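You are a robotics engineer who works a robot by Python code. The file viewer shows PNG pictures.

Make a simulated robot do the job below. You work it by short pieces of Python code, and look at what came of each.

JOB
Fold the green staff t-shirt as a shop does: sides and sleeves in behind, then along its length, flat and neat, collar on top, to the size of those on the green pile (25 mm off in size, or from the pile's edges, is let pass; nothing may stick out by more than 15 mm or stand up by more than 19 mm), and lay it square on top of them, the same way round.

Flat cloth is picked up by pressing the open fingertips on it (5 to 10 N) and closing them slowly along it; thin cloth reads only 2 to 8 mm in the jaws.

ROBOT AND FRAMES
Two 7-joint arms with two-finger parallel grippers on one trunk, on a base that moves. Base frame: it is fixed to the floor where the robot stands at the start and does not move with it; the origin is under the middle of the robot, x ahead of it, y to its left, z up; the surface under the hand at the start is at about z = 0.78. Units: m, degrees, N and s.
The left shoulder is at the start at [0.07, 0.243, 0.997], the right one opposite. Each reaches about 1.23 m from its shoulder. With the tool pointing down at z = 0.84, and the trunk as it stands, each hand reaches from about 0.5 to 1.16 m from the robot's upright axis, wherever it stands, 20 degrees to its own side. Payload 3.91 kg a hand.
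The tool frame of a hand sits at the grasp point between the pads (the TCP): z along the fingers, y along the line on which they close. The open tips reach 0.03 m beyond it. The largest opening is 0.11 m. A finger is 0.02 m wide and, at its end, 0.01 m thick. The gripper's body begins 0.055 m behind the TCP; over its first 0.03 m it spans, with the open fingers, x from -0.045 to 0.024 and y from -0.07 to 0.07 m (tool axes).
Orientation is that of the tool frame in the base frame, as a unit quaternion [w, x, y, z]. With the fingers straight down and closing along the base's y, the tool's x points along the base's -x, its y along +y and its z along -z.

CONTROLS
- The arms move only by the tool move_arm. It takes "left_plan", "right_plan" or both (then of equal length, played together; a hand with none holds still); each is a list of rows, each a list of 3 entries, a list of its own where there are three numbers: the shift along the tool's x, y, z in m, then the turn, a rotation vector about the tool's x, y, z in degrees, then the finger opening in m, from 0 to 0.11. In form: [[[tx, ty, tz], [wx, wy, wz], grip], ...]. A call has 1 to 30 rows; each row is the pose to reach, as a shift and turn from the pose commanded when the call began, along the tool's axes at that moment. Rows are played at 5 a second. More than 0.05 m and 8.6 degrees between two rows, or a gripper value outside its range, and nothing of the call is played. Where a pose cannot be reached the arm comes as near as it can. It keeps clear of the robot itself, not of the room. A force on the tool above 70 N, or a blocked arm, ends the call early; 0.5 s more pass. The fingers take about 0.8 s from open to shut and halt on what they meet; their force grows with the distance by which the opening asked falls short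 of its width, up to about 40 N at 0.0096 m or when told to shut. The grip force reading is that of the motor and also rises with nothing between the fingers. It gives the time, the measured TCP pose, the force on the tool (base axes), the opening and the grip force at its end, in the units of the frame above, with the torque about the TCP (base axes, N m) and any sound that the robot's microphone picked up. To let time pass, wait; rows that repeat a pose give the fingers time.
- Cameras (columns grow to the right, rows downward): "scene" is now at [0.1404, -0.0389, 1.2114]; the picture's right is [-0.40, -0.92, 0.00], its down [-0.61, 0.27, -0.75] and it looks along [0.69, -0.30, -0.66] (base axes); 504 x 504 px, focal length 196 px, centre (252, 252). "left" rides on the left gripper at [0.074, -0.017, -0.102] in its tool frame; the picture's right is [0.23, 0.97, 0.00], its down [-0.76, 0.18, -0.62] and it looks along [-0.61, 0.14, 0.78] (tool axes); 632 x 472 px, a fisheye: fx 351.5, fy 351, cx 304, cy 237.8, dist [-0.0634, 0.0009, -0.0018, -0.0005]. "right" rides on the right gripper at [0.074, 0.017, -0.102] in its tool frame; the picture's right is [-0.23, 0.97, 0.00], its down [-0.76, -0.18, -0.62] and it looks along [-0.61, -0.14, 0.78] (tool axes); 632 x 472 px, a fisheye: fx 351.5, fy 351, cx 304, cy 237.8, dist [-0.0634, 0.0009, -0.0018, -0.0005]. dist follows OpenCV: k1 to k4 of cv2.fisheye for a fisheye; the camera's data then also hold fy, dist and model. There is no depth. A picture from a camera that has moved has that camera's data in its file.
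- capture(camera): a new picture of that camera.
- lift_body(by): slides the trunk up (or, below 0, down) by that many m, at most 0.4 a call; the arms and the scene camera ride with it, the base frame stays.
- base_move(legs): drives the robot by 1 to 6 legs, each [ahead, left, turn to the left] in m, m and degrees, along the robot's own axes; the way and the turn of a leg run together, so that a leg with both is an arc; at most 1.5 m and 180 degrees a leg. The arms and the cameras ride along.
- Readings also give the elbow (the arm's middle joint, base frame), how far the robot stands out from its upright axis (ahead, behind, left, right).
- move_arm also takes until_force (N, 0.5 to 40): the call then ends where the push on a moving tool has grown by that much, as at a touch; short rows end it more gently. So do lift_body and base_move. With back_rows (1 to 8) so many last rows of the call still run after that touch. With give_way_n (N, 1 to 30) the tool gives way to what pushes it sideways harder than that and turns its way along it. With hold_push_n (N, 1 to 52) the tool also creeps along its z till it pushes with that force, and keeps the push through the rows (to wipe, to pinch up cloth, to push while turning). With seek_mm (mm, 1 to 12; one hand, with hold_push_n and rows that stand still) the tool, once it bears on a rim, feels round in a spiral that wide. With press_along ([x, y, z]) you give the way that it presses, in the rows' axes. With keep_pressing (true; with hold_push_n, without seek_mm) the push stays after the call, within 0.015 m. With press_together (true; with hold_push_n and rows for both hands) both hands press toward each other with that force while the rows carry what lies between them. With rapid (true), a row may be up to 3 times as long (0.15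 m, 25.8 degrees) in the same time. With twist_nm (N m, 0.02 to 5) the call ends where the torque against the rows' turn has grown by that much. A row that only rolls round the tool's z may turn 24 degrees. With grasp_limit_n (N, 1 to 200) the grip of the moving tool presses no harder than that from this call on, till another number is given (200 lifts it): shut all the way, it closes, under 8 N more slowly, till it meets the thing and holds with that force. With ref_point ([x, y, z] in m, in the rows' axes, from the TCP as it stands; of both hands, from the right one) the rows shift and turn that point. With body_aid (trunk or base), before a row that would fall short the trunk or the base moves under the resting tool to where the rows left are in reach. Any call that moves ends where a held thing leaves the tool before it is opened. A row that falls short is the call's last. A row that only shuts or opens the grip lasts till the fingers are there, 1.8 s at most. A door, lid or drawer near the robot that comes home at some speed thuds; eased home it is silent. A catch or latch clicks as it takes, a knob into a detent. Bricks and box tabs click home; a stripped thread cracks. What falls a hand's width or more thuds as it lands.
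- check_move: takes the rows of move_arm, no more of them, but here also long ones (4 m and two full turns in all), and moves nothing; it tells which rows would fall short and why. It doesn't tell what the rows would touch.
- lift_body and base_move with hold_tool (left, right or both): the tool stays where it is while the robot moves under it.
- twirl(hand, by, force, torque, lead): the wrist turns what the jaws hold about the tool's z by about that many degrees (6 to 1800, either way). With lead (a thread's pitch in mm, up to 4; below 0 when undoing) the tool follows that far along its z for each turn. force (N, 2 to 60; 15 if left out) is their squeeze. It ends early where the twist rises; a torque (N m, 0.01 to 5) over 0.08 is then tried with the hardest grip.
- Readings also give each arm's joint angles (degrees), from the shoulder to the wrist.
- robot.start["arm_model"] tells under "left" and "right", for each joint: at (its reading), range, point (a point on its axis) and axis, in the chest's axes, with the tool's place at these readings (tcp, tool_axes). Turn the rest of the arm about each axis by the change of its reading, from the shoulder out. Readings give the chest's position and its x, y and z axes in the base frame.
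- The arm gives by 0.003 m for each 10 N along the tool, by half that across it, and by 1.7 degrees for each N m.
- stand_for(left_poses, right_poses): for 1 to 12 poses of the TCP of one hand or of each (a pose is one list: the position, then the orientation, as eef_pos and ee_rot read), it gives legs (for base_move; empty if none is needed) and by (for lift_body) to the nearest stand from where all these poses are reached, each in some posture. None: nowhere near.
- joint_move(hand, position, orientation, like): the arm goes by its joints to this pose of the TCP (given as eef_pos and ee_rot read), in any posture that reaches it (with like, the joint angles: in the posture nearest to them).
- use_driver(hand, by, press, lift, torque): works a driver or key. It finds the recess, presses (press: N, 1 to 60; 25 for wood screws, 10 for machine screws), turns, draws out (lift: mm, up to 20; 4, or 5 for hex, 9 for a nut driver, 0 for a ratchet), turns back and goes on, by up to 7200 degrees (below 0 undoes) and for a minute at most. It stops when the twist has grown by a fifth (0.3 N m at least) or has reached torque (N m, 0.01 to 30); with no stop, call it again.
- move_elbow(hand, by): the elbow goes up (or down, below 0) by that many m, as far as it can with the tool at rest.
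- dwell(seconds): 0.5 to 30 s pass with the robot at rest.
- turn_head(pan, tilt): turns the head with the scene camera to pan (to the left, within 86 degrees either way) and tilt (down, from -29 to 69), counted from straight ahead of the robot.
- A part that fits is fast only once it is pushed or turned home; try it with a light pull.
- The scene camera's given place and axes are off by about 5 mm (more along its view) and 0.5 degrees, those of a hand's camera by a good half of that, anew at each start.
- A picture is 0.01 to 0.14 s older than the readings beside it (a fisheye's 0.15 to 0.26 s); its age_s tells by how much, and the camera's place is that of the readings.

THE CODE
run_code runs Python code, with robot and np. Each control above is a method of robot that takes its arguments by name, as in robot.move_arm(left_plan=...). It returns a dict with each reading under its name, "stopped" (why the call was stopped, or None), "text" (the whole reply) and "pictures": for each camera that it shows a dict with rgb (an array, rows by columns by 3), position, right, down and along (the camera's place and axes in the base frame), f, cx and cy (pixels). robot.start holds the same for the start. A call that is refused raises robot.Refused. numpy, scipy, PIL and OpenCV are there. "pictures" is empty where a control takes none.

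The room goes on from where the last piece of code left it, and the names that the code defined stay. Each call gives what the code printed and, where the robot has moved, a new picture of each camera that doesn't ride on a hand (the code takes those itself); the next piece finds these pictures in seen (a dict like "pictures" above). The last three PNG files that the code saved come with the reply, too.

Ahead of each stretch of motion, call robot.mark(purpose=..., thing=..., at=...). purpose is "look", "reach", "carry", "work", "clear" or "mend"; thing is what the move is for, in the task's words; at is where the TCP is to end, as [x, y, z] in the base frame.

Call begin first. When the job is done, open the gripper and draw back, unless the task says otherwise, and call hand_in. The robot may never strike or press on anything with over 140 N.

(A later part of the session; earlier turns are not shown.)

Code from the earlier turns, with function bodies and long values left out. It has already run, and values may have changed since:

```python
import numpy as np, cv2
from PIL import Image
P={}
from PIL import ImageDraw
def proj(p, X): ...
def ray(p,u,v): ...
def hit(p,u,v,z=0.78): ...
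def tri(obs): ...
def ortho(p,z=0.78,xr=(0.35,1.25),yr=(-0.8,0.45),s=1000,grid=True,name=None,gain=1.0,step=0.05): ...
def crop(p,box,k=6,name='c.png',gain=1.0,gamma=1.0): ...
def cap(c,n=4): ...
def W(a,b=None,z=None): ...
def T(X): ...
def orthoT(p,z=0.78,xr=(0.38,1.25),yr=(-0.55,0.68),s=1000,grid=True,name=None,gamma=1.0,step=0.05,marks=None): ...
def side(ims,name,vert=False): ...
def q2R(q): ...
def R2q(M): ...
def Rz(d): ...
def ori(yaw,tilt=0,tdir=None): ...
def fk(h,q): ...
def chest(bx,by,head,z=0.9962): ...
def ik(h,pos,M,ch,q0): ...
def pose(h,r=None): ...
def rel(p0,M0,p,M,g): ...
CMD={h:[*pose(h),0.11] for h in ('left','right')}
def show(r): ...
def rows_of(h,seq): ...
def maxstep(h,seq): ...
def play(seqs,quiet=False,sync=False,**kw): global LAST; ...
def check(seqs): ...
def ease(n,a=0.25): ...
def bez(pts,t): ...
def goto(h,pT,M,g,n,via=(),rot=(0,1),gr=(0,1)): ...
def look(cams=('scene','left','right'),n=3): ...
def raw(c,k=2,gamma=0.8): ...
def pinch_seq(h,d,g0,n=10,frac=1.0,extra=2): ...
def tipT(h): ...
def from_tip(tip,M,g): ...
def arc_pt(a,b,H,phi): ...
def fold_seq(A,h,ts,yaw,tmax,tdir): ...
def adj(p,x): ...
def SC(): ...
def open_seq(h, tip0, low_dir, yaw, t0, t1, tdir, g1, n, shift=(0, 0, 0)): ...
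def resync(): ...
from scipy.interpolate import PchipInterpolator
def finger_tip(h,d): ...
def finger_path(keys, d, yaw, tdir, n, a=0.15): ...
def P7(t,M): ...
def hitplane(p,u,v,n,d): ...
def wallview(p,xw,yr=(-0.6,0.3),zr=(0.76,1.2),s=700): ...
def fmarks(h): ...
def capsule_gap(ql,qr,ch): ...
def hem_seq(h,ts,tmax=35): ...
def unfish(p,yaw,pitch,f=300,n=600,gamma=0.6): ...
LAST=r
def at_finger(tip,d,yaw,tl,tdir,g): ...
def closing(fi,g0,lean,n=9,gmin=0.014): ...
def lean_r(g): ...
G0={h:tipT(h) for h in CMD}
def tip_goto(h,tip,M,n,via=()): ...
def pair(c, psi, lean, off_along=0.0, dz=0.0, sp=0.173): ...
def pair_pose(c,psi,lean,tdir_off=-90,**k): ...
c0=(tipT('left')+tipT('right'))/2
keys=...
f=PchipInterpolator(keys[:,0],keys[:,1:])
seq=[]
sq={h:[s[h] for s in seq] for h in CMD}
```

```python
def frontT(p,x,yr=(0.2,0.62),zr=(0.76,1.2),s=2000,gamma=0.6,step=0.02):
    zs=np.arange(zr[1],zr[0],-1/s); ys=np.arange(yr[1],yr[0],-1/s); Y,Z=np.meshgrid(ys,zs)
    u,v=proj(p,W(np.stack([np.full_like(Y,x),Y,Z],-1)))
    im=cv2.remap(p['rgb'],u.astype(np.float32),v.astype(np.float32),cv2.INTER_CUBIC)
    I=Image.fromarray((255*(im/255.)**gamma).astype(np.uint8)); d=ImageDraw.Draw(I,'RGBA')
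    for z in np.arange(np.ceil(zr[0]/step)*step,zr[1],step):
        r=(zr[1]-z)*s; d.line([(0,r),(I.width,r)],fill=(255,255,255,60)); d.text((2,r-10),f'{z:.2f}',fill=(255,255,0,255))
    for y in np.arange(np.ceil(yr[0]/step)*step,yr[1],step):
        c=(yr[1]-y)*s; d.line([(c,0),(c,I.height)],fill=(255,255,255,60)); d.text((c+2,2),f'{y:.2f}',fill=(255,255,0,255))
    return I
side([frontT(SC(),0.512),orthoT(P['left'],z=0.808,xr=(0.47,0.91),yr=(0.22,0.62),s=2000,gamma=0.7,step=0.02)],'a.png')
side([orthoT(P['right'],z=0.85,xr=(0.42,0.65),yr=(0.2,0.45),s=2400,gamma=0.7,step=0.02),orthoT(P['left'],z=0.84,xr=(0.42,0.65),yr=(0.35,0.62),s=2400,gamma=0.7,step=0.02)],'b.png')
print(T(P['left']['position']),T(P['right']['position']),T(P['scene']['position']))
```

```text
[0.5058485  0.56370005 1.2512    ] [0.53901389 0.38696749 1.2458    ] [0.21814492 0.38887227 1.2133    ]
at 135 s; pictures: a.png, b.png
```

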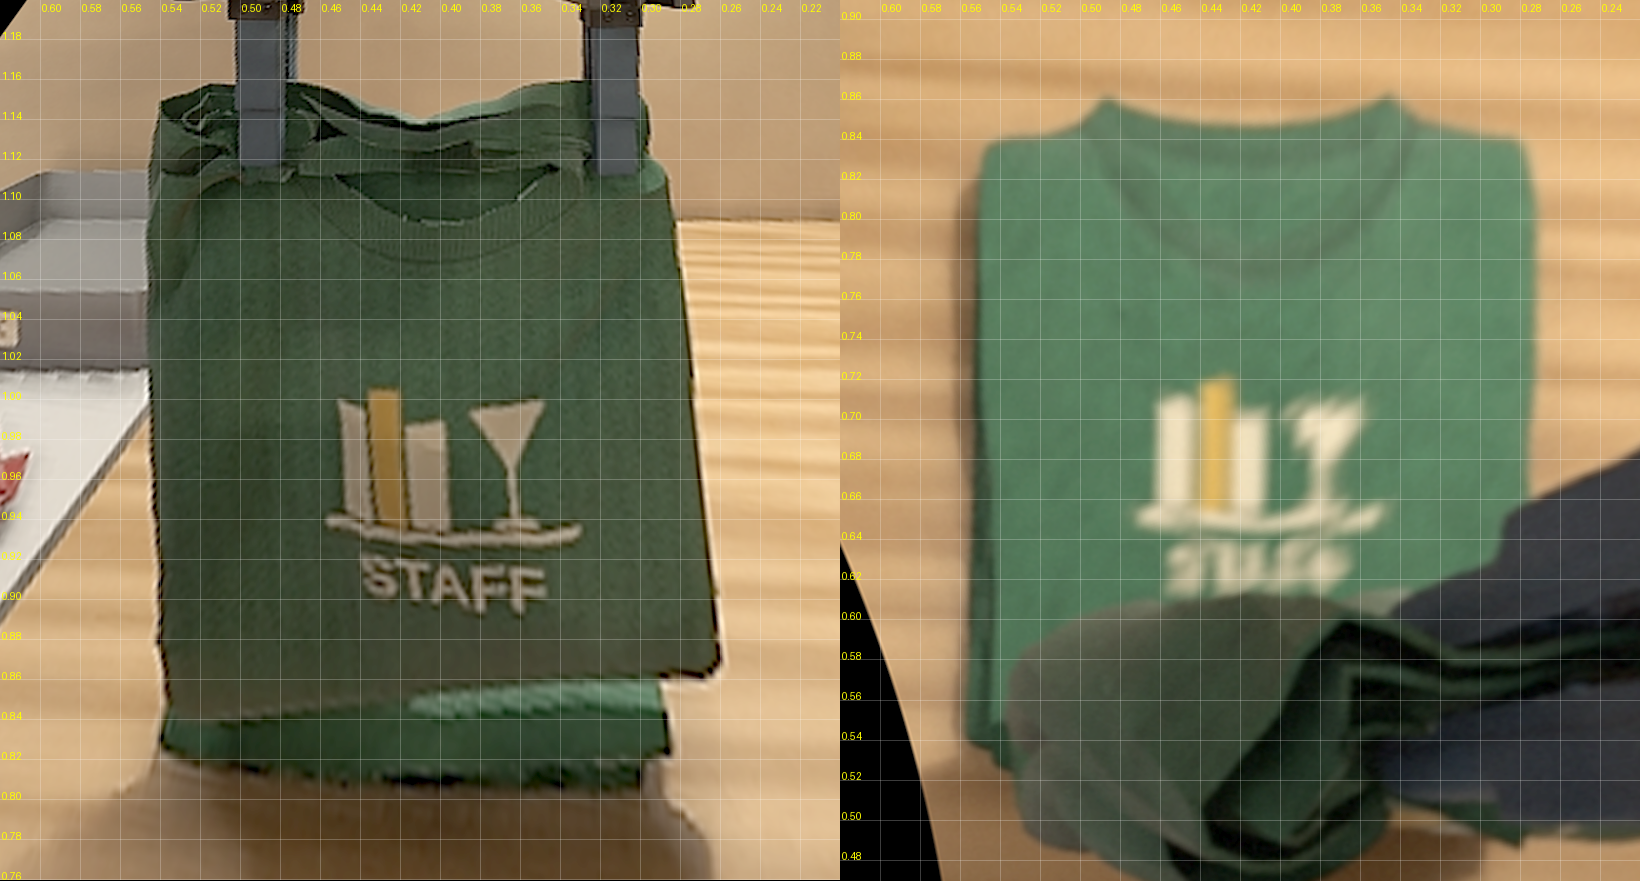

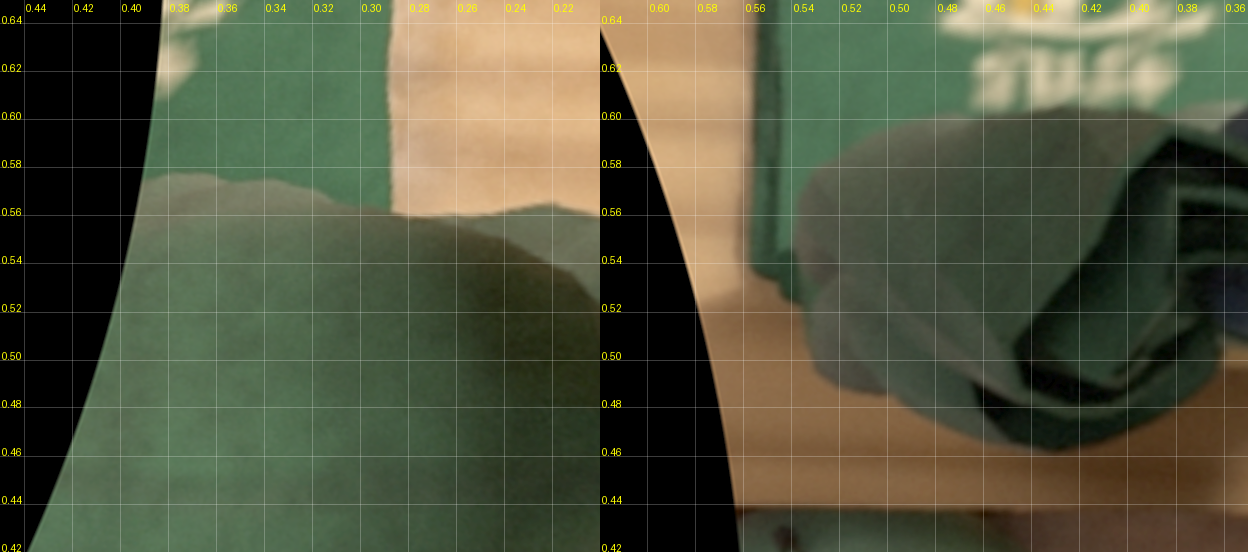

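```python
resync()
LEN={'left':0.276,'right':0.257}; YH={'left':0.488,'right':0.3145}
def lay(h,phi,lean):
    ph=np.radians(phi); Lh=LEN[h]
    rho=Lh-0.012-0.022*np.sin(2*ph)
    tip=np.array([0.531+rho*np.cos(ph),YH[h],0.826+rho*np.sin(ph)])
    return tip,lean
def lay_keys(h):
    k=[(0,*tipT(h),0)]
    for t,phi,ln in [(0.12,88,3),(0.25,76,10),(0.4,61,18),(0.55,46,26),(0.72,28,35),(0.88,11,42),(1,0.5,45)]:
        tip,l=lay(h,phi,ln); k.append((t,*tip,l))
    return np.array(k)
LK={h:PchipInterpolator(lay_keys(h)[:,0],lay_keys(h)[:,1:]) for h in CMD}
def lay_seq(h,ts): return [from_tip(LK[h](t)[:3],ori(-90,LK[h](t)[3],180),0.0) for t in ts]
print(lay_keys('left').round(3),lay_keys('right').round(3))
ta=0.6*ease(14); tb=0.6+0.4*ease(10)
check({h:lay_seq(h,np.r_[ta,tb]) for h in CMD})
robot.mark(purpose='carry',thing='green staff t-shirt: lay it on the green pile',at=lay_seq('left',[1])[0][0].tolist())
r=play({h:lay_seq(h,ta) for h in CMD})
look()
side([raw('left',1.2,0.6),raw('right',1.2,0.6)],'a.png')
crop(P['scene'],(130,130,310,330),5,'c1.png',gamma=0.65)
side([orthoT(SC(),z=0.82,xr=(0.45,0.75),yr=(0.22,0.62),s=2000,gamma=0.6,step=0.02),orthoT(P['left'],z=0.82,xr=(0.45,0.75),yr=(0.22,0.62),s=2000,gamma=0.6,step=0.02)],'b.png')
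```

```text
[[ 0.     0.522  0.489  1.117  0.   ]
 [ 0.12   0.54   0.488  1.088  3.   ]
 [ 0.25   0.592  0.488  1.072 10.   ]
 [ 0.4    0.65   0.488  1.041 18.   ]
 [ 0.55   0.699  0.488  1.    26.   ]
 [ 0.72   0.748  0.488  0.941 35.   ]
 [ 0.88   0.782  0.488  0.875 42.   ]
 [ 1.     0.795  0.488  0.828 45.   ]] [[ 0.     0.52   0.313  1.113  0.   ]
 [ 0.12   0.539  0.314  1.069  3.   ]
 [ 0.25   0.588  0.314  1.054 10.   ]
 [ 0.4    0.641  0.314  1.024 18.   ]
 [ 0.55   0.686  0.314  0.986 26.   ]
 [ 0.72   0.731  0.314  0.932 35.   ]
 [ 0.88   0.763  0.314  0.871 42.   ]
 [ 1.     0.776  0.314  0.828 45.   ]]
left max step [0.026 3.069] 24
right max step [0.024 3.069] 24
every row is in reach
t 141.2 stopped None
left T [0.729  0.4886 1.0106] tip [0.7147 0.4886 0.9842] dcmd [0.2 0.6 0.1] ang 0.21 F [ 0.2 -0.3 -1. ] M [-0.03  0.02  0.01] w 0.007 gf 23.0 q [109.2, 35.4, -94.4, 102.5, 133.0, -103.5, -19.4]
right T [0.7146 0.3139 0.9988] tip [0.7002 0.314  0.9725] dcmd [ 0.1 -0.6  0.7] ang 0.22 F [0.7 0.2 0.2] M [ 0.03 -0.05 -0.08] w 0.0085 gf 38.1 q [111.0, 37.2, -97.4, 105.4, -46.2, 101.0, -19.5]
at 142 s; pictures: scene, a.png, c1.png, b.png
```

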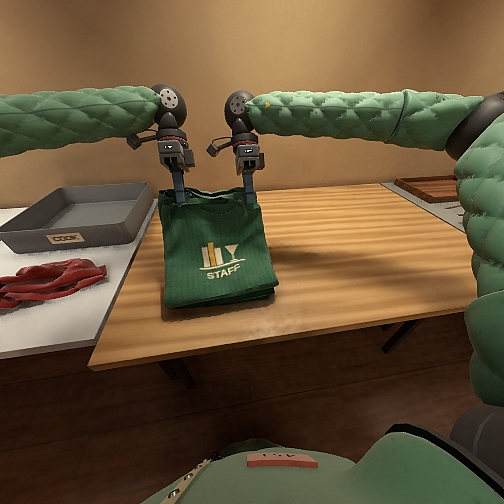

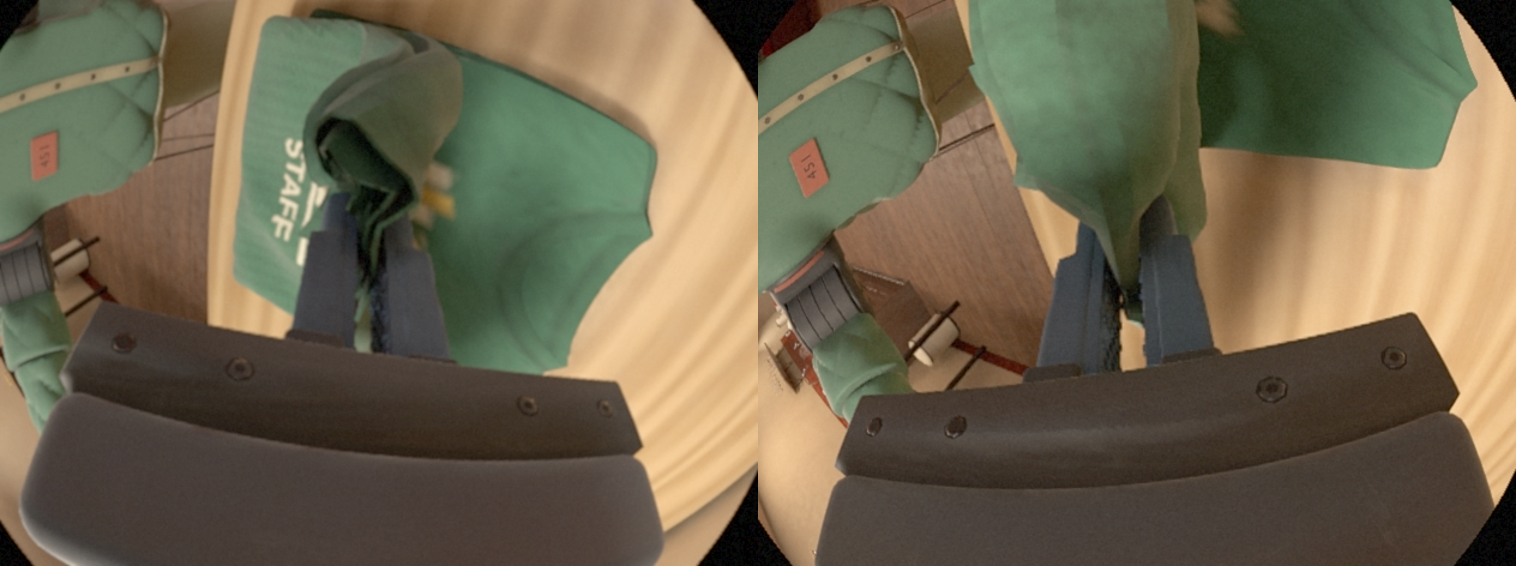

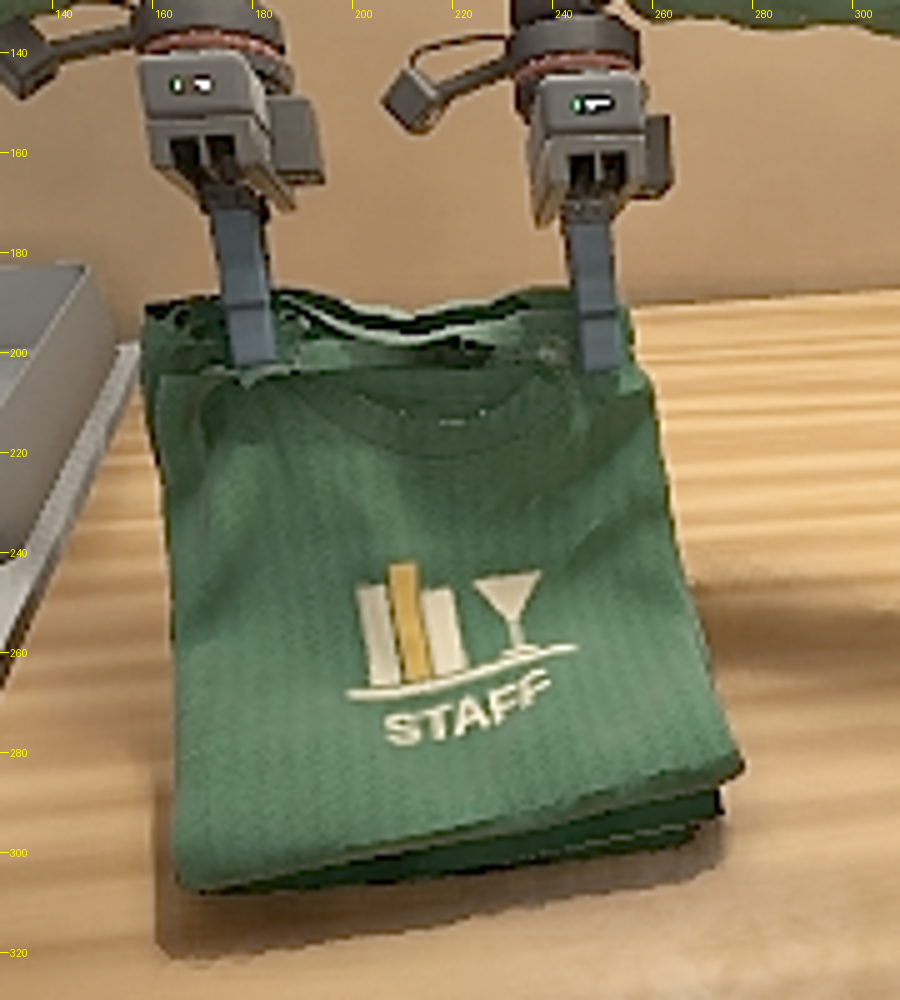

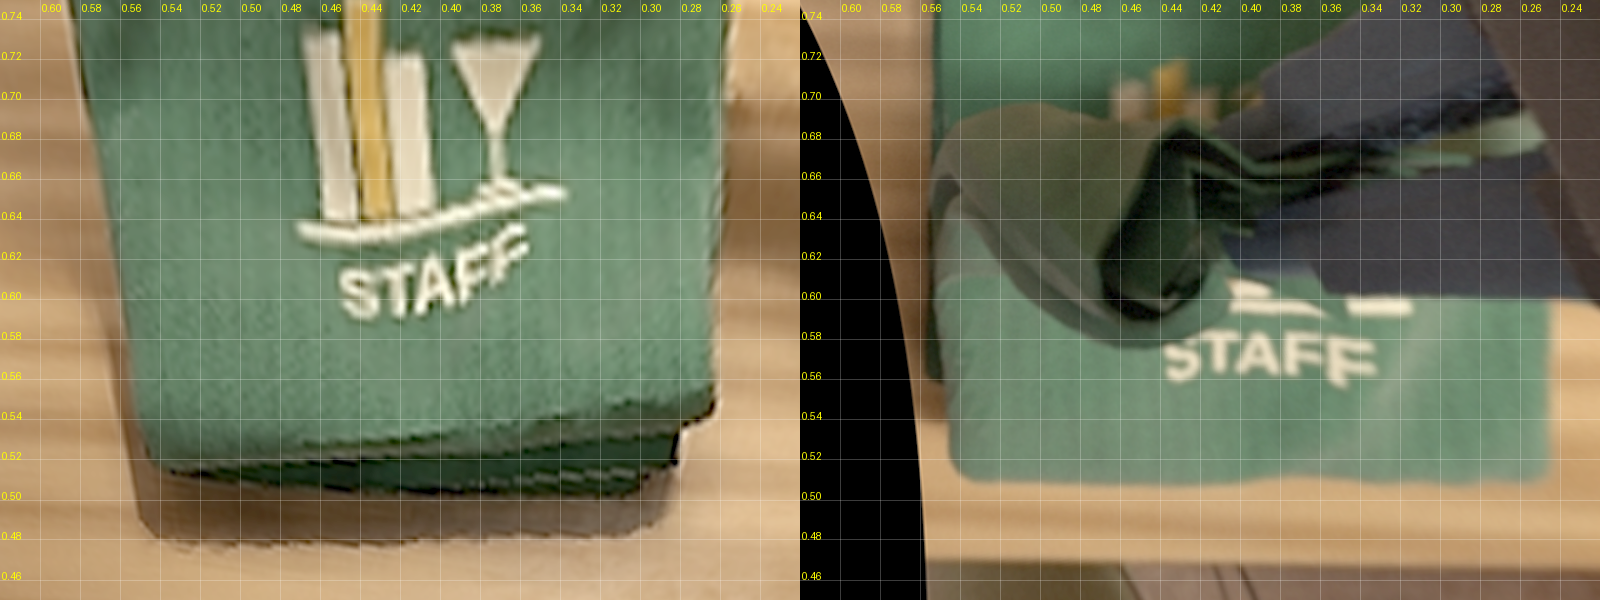

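```python
adjv={'left':np.array([0.004,0.003,0]),'right':np.array([-0.001,0.003,0])}
sq={h:[(p+W(adjv[h])*w,M,g) for (p,M,g),w in zip(lay_seq(h,tb),ease(10))] for h in CMD}
r=play(sq)
look()
side([raw('left',1.2,0.6),raw('right',1.2,0.6)],'a.png')
crop(P['scene'],(140,170,300,330),6,'c1.png',gamma=0.65)
side([orthoT(SC(),z=0.825,xr=(0.47,0.92),yr=(0.22,0.62),s=2000,gamma=0.6,step=0.02),orthoT(P['left'],z=0.825,xr=(0.47,0.92),yr=(0.22,0.62),s=2000,gamma=0.6,step=0.02)],'b.png')
```

```text
t 144.0 stopped None
left T [0.8198 0.4916 0.8501] tip [0.7986 0.4916 0.8289] dcmd [-0.   0.6  0.6] ang 0.33 F [ 0.4 -0.7  0.3] M [-0.05  0.16  0.04] w 0.007 gf 22.8 q [96.2, 28.9, -99.6, 85.1, 133.2, -108.8, -30.2]
right T [0.7964 0.317  0.8513] tip [0.7753 0.3171 0.83  ] dcmd [ 0.6 -0.5  2. ] ang 0.32 F [ 1.5 -0.1  2.6] M [ 0.03 -0.12 -0.14] w 0.0081 gf 37.4 q [98.8, 30.8, -102.8, 89.6, -44.6, 105.3, -29.6]
at 144 s; pictures: scene, a.png, c1.png, b.png
```

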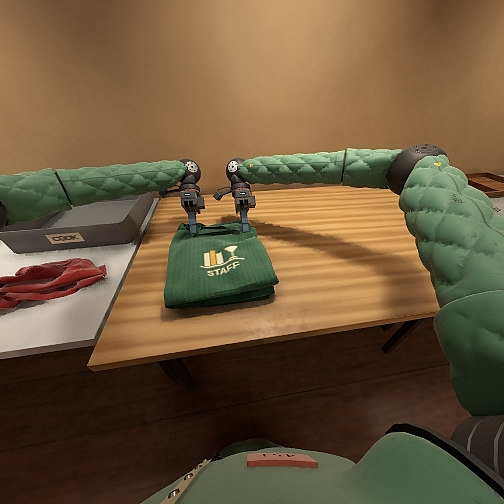

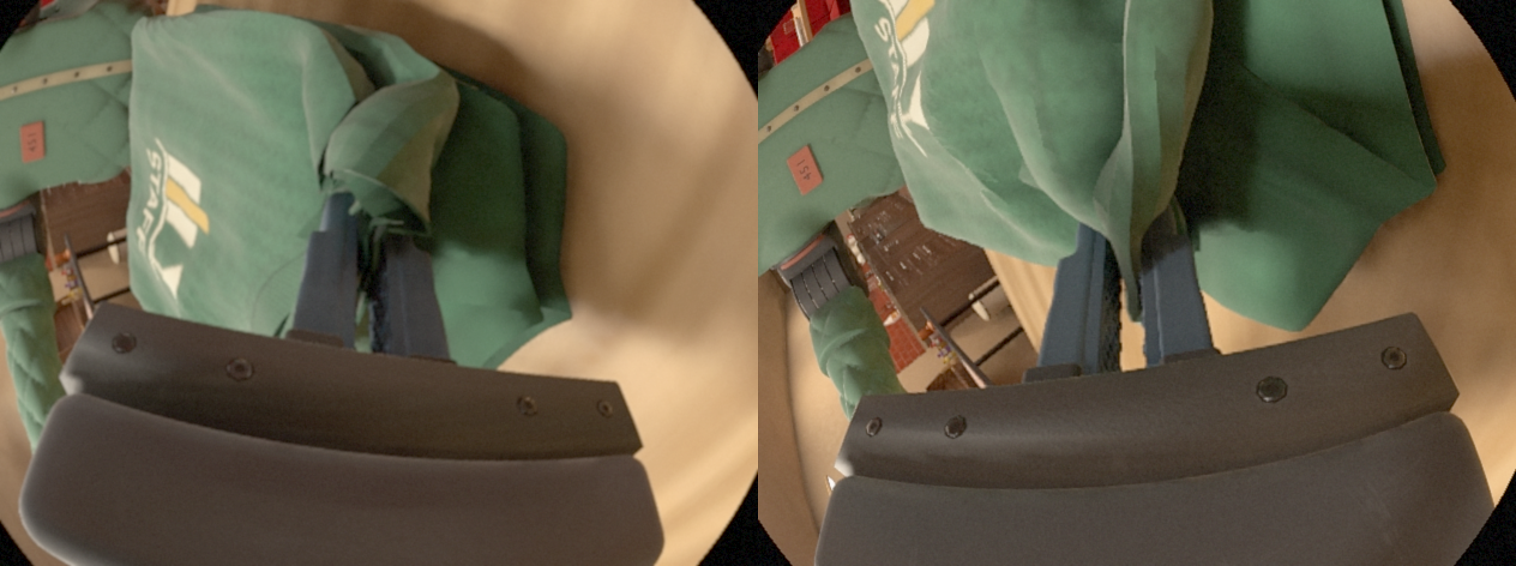

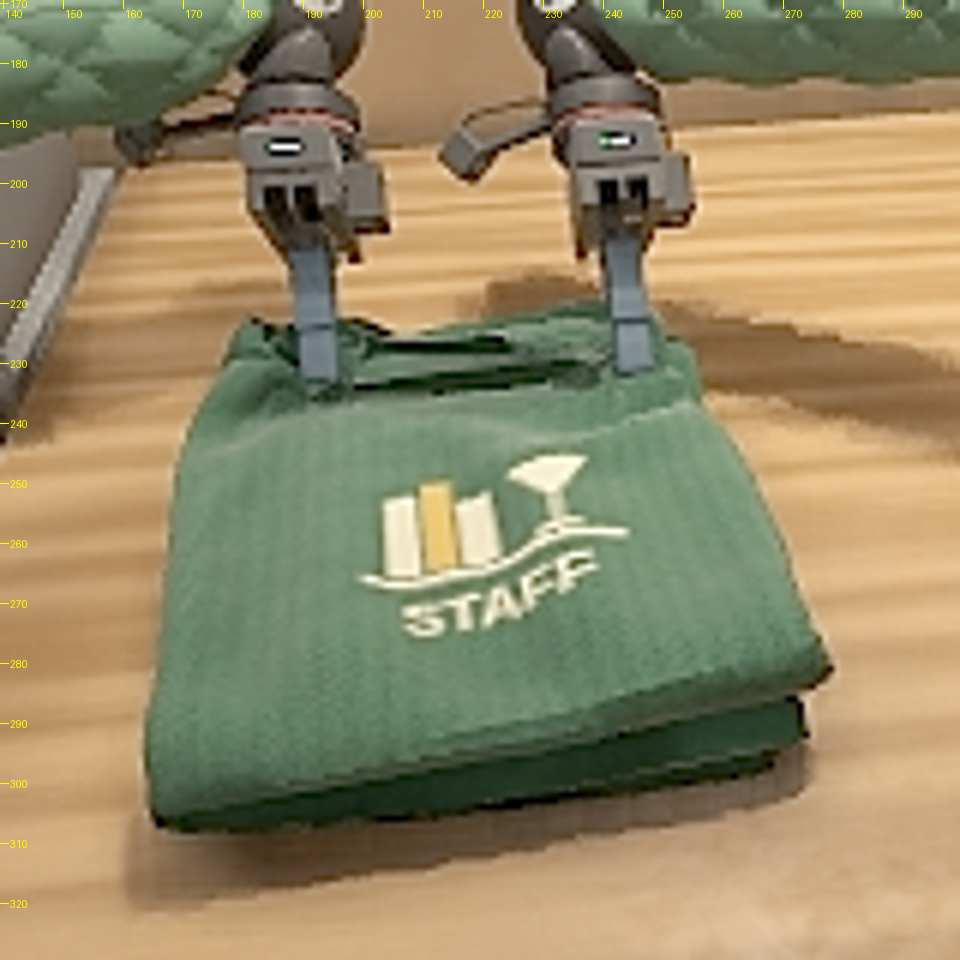

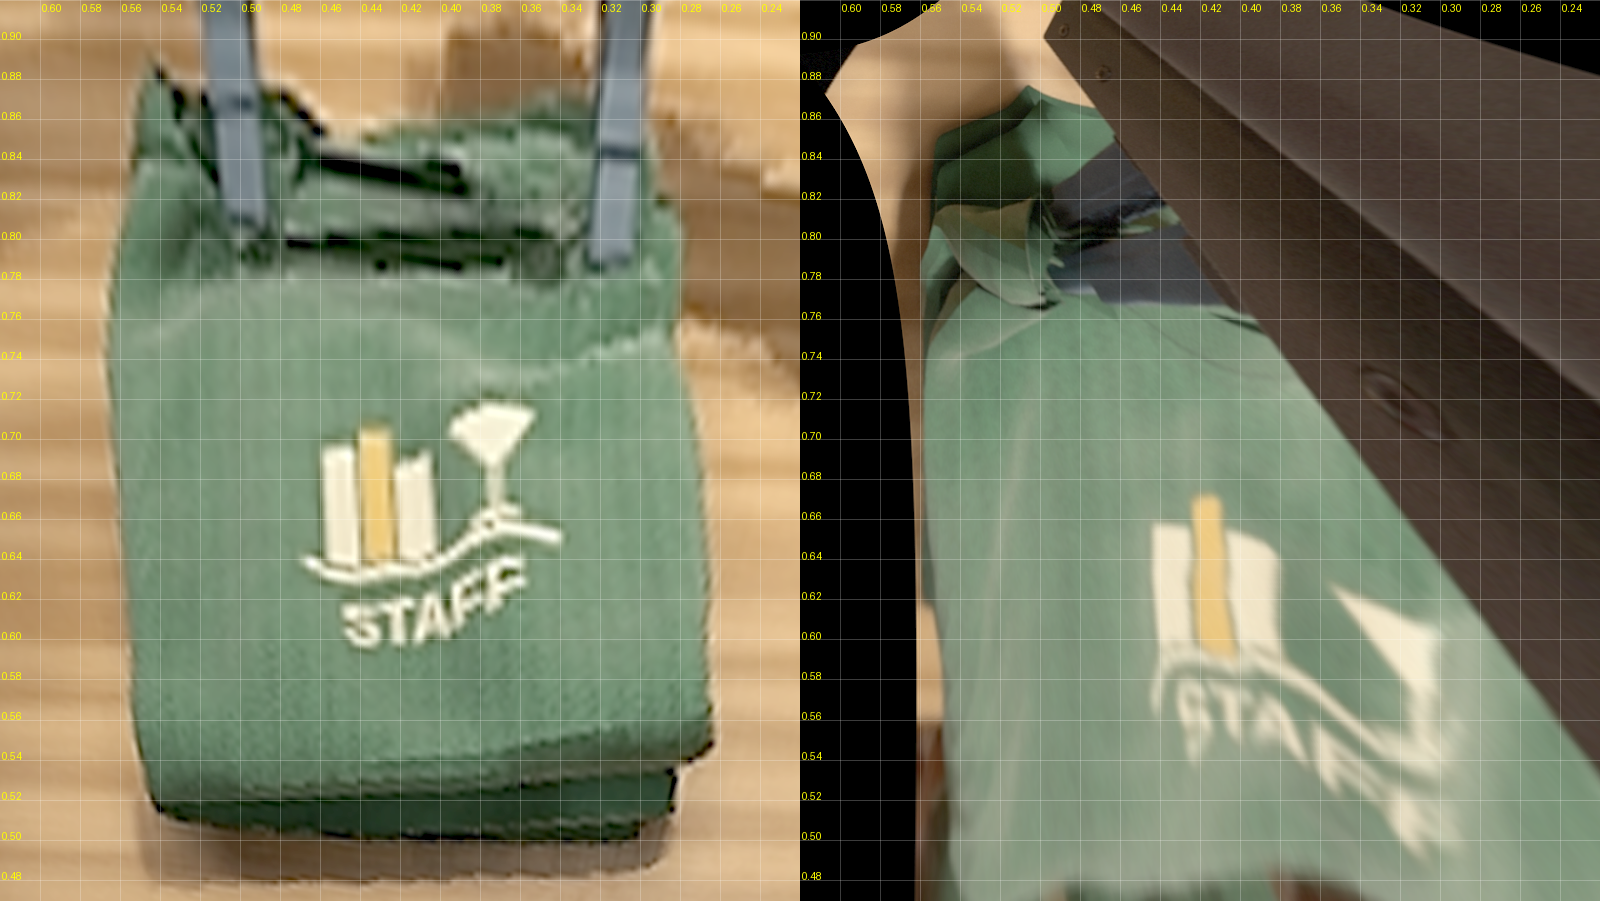

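```python
show(LAST)
look(n=5)
crop(P['scene'],(190,235,255,285),16,'a.png',gamma=0.7)
crop(P['left'],(90,90,210,270),6,'b.png',gamma=0.7)
crop(P['right'],(50,0,400,300),4,'c.png',gamma=0.6)
print(T(P['left']['position']),T(P['right']['position']))
```

```text
t 144.0 stopped None
left T [0.8198 0.4916 0.8501] tip [0.7986 0.4916 0.8289] dcmd [-0.   0.6  0.6] ang 0.33 F [ 0.4 -0.7  0.3] M [-0.05  0.16  0.04] w 0.007 gf 22.8 q [96.2, 28.9, -99.6, 85.1, 133.2, -108.8, -30.2]
right T [0.7964 0.317  0.8513] tip [0.7753 0.3171 0.83  ] dcmd [ 0.6 -0.5  2. ] ang 0.32 F [ 1.5 -0.1  2.6] M [ 0.03 -0.12 -0.14] w 0.0081 gf 37.4 q [98.8, 30.8, -102.8, 89.6, -44.6, 105.3, -29.6]
[0.88057939 0.56614298 0.9361    ] [0.88221984 0.39101914 0.9108    ]
at 144 s; pictures: a.png, b.png, c.png
```

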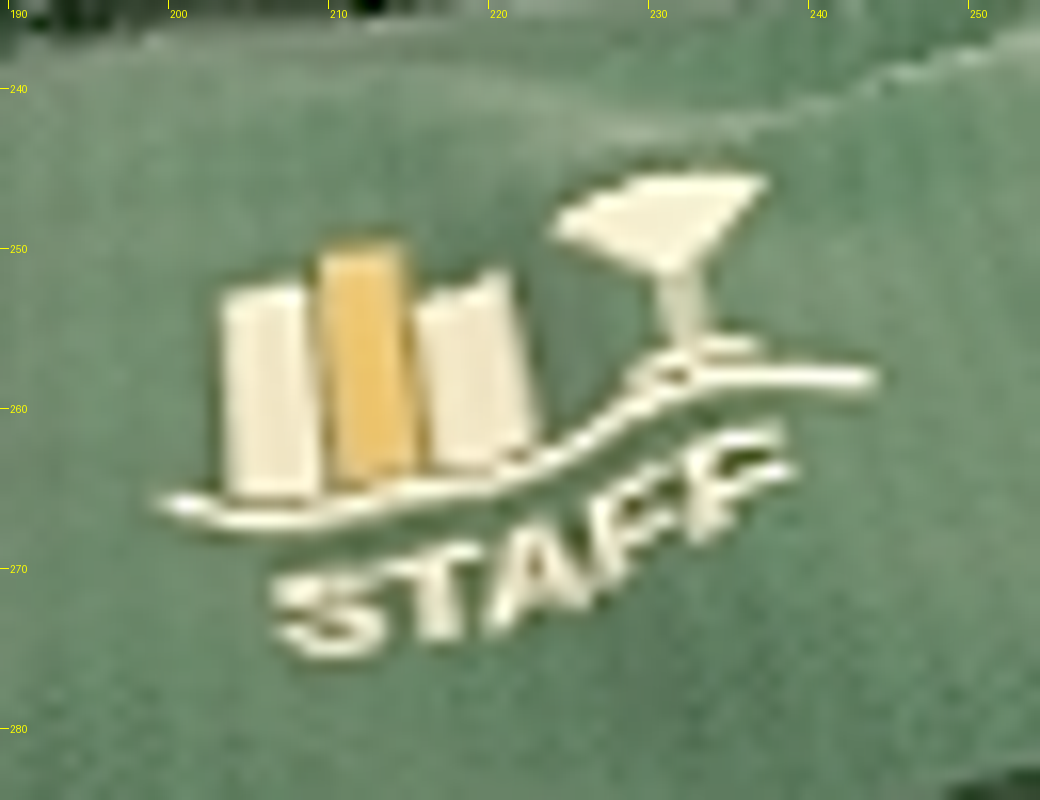

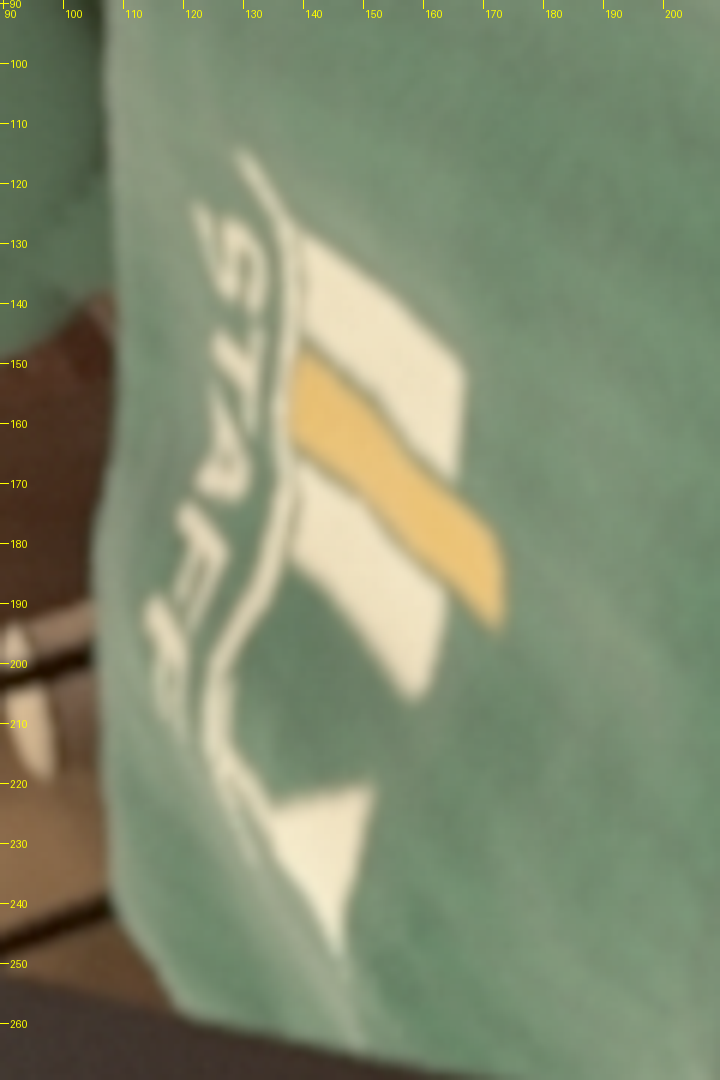

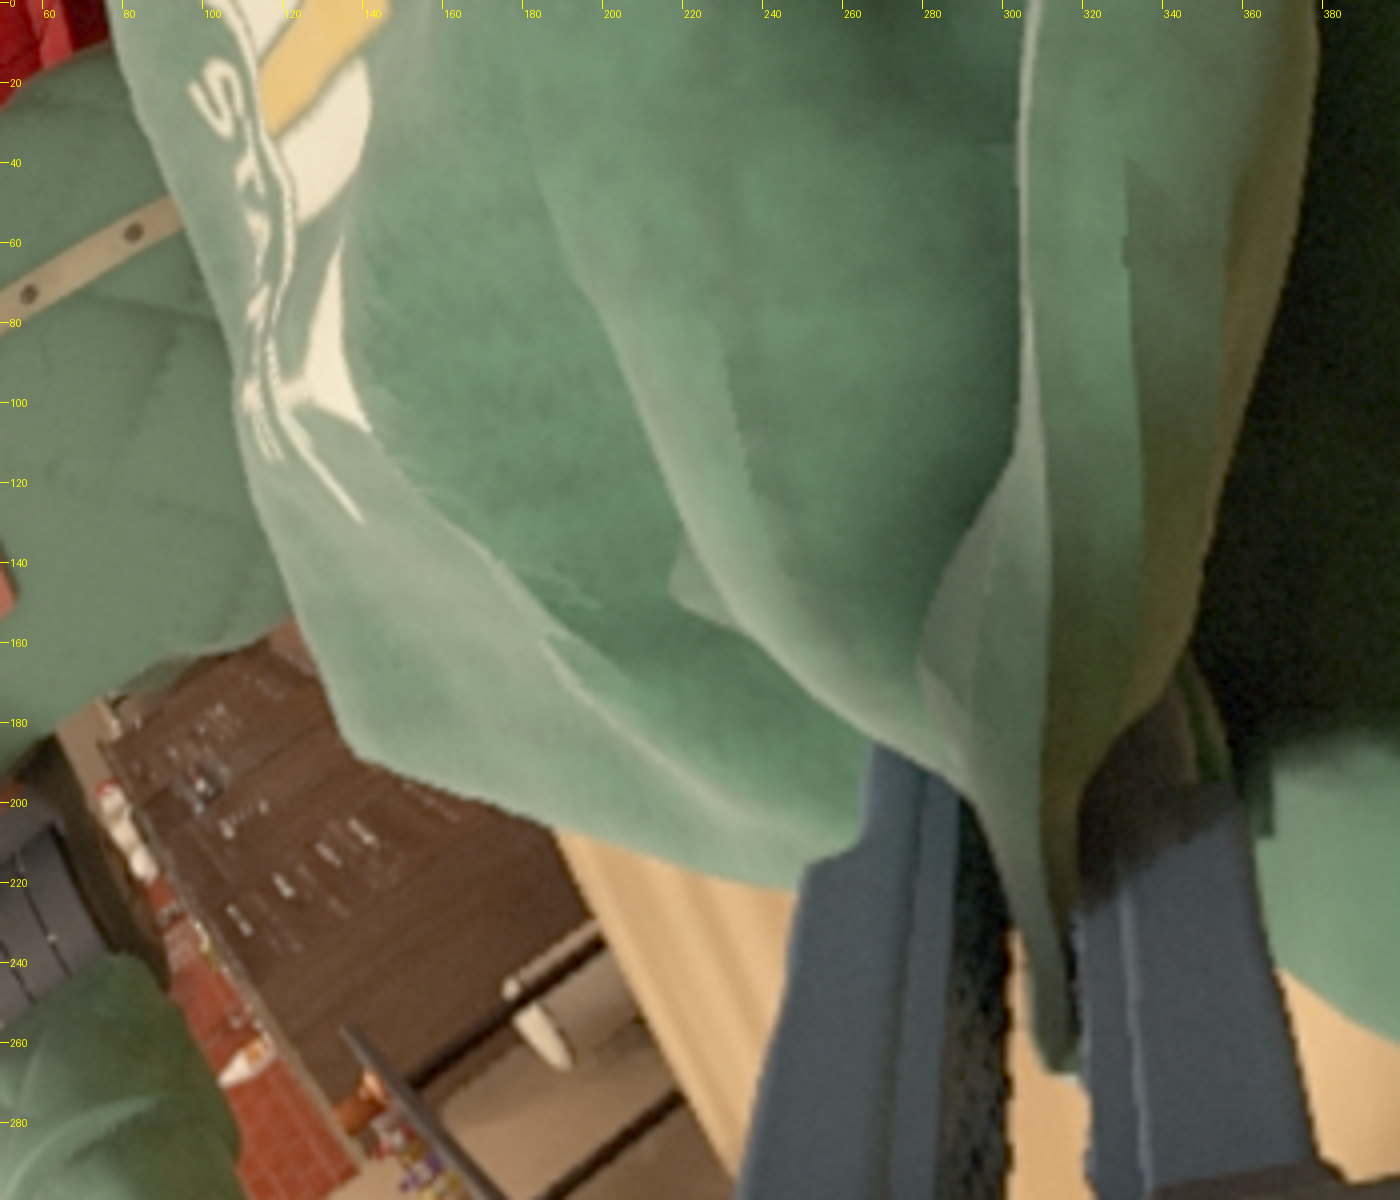

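```python
S3,L3,R3=SC(),P['left'],P['right']
for k,o in {'bar L':[(S3,199.5,265.8),(L3,129,114.5)],'bar R':[(S3,244,258.2),(R3,140,130)],'glass TL':[(S3,224,248.7),(L3,152,220),(R3,135.5,60)],'glass TR':[(S3,237.3,245.5),(L3,146,249),(R3,142.5,108)],
 'glass foot':[(S3,232.5,256.3),(L3,125,212),(R3,119,99)],'yellow TR':[(S3,214.5,249.7),(L3,173,195.5)],'white TL':[(S3,203.3,253),(L3,167,151)],'white2 TR':[(S3,221,251.5),(L3,158.5,207)],'S':[(S3,209.5,273),(L3,127,133),(R3,104,24)],'F2':[(S3,235.5,264.5),(L3,117,201),(R3,114,104)]}.items():
    X,e=tri(o); print(k,T(X).round(4),np.round(e,4))
crop(P['scene'],(150,205,295,320),10,'a.png',gamma=0.55)
side([orthoT(R3,z=0.81,xr=(0.70,0.92),yr=(0.24,0.44),s=3400,gamma=0.6,step=0.02),orthoT(L3,z=0.81,xr=(0.70,0.92),yr=(0.42,0.62),s=3400,gamma=0.6,step=0.02)],'b.png')
```

```text
bar L [0.6195 0.4651 0.8447] [0.0001 0.0001]
bar R [0.628  0.3431 0.8459] [0.0005 0.0005]
glass TL [0.6775 0.3955 0.8465] [0.001  0.0013 0.0013]
glass TR [0.6737 0.3612 0.8528] [0.0067 0.0038 0.0034]
glass foot [0.6304 0.3747 0.8538] [0.0016 0.0022 0.0018]
yellow TR [0.692  0.4246 0.8358] [0.0004 0.0004]
white TL [0.6816 0.4569 0.8367] [0.0004 0.0004]
white2 TR [0.6751 0.4054 0.84  ] [0.0003 0.0003]
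S [0.5964 0.4393 0.8367] [0.0006 0.0017 0.0013]
F2 [0.6001 0.3697 0.8517] [0.0008 0.001  0.001 ]
at 144 s; pictures: a.png, b.png
```

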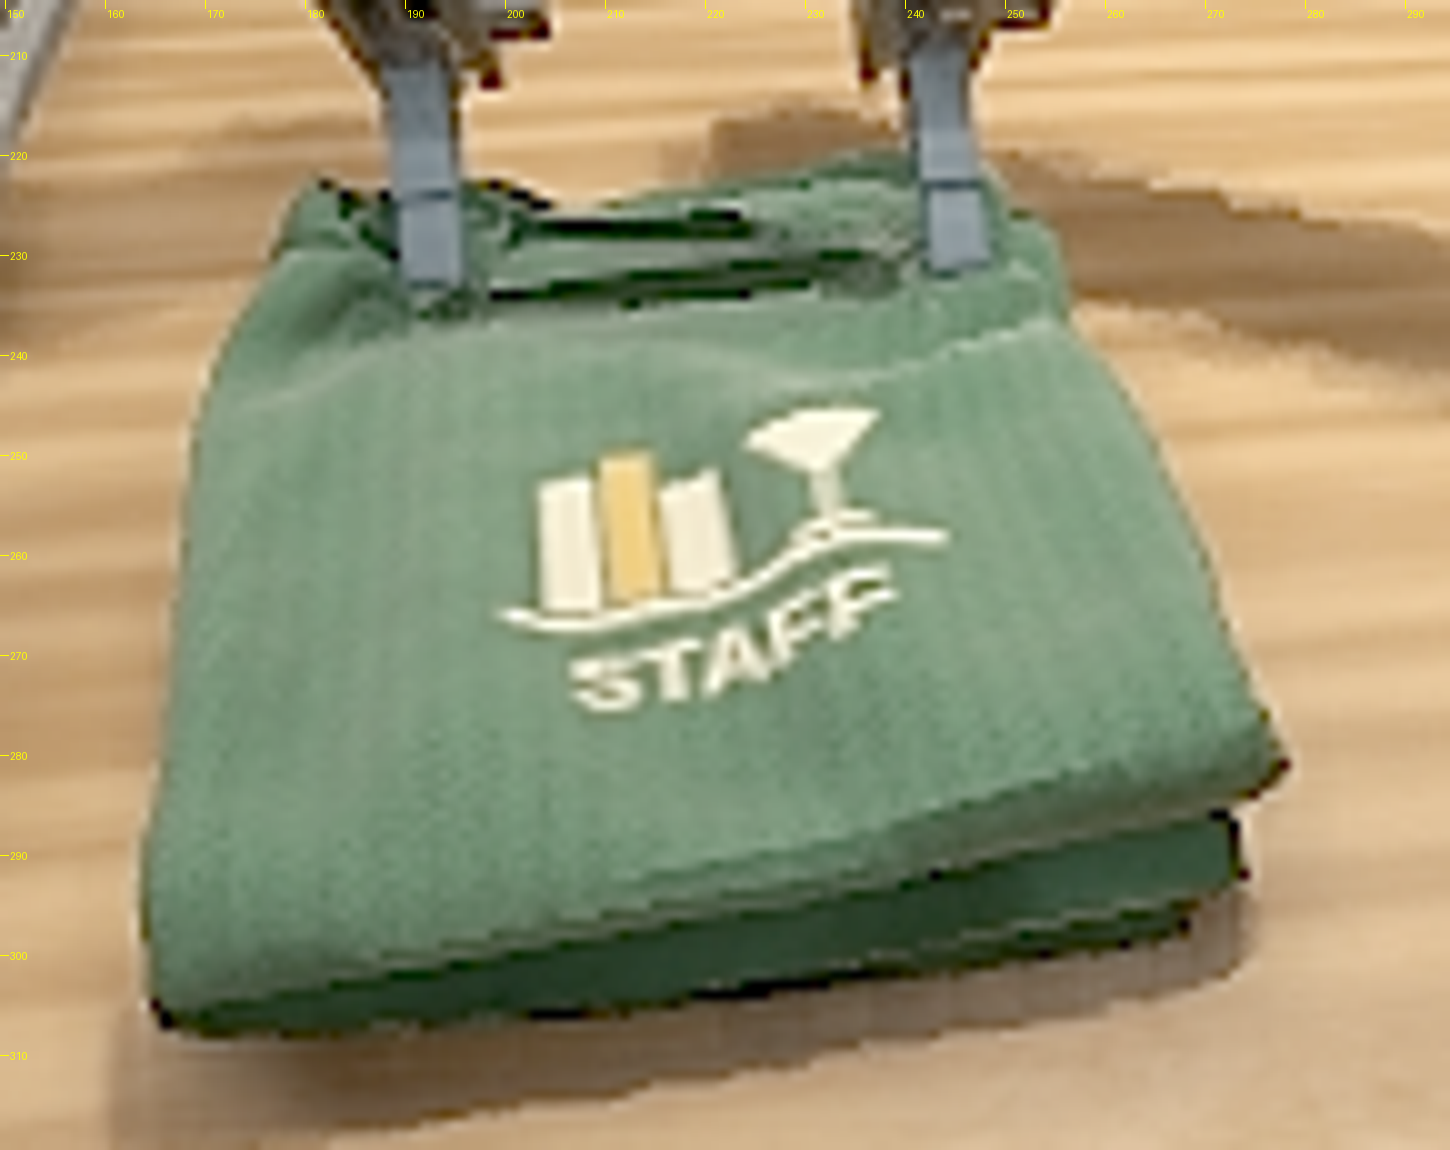

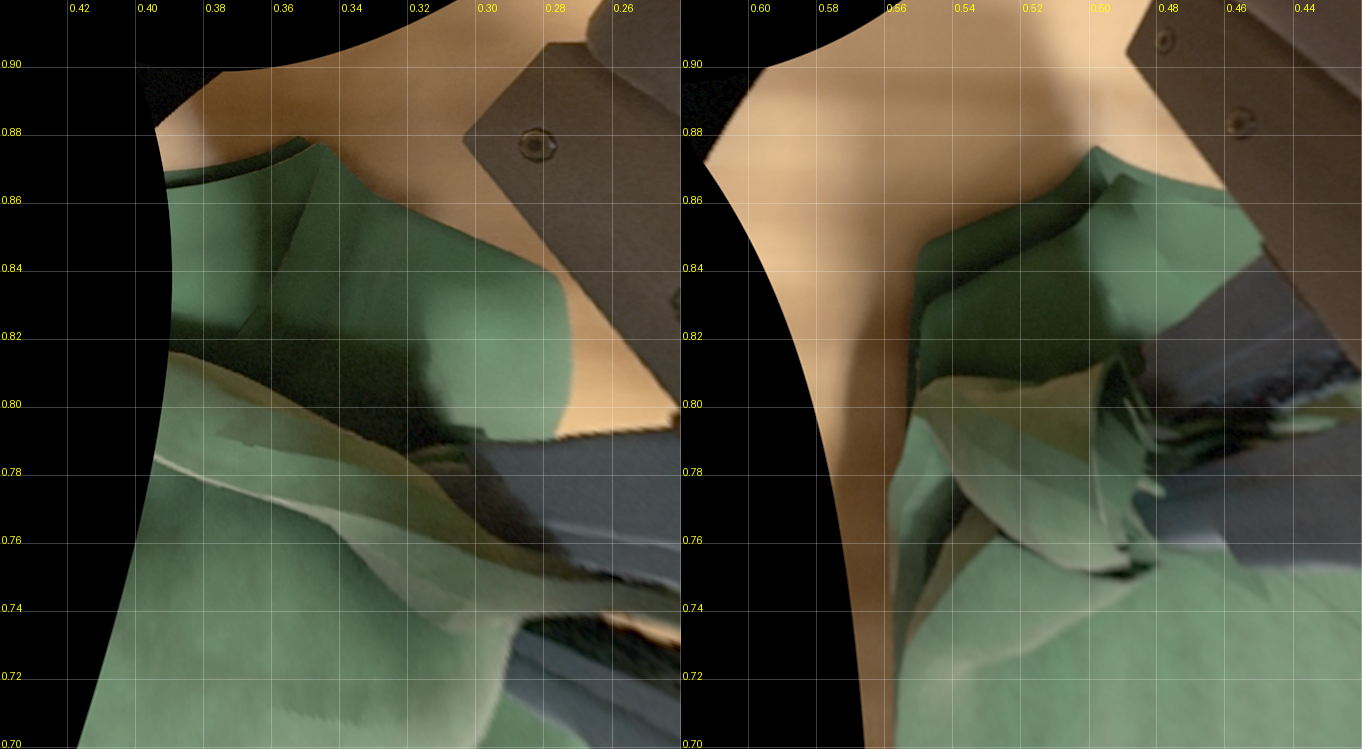

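```python
resync()
robot.mark(purpose='clear',thing='green staff t-shirt: let go on the pile',at=W(0.79,0.49,0.87).tolist())
sq={h:open_seq(h,tipT(h)+np.array([0.002,0,0]),(1,0,0),-90,45,22,180,0.064,7,shift=(0.010,0,-0.002)) for h in CMD}
sq={h:[(p,M,max(g,0.011)) for p,M,g in s] for h,s in sq.items()}
check(sq)
r=play(sq)
look()
side([raw('left',1.2,0.6),raw('right',1.2,0.6)],'a.png')
crop(P['scene'],(150,195,295,320),10,'c1.png',gamma=0.6)
side([orthoT(P['left'],z=0.835,xr=(0.68,0.90),yr=(0.40,0.60),s=3400,gamma=0.6,step=0.02),orthoT(P['right'],z=0.835,xr=(0.68,0.90),yr=(0.24,0.44),s=3400,gamma=0.6,step=0.02)],'b.png')
print(finger_tip('left',(-1,0,0)),finger_tip('right',(-1,0,0)))
```

```text
left max step [0.006 3.954] 7
right max step [0.006 3.954] 7
every row is in reach
t 145.8 stopped None
left T [0.7943 0.4921 0.8657] tip [0.783  0.4919 0.8379] dcmd [ 0.3  0.4 -0.2] ang 0.49 F [ 0.4 -0.4 -0.6] M [0.06 0.08 0.  ] w 0.0644 gf 0.0 q [101.3, 34.3, -99.4, 99.1, 118.1, -94.9, -26.7]
right T [0.7707 0.3172 0.8658] tip [0.7594 0.3172 0.838 ] dcmd [ 0.   0.1 -1.3] ang 0.19 F [ 0.4 -0.3  0.6] M [ 0.03  0.03 -0.02] w 0.0636 gf 0.1 q [103.5, 35.5, -101.9, 102.8, -60.5, 92.9, -24.8]
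[0.75309669 0.49164069 0.85010758] [0.72977001 0.3171348  0.85122853]
at 146 s; pictures: scene, a.png, c1.png, b.png
```

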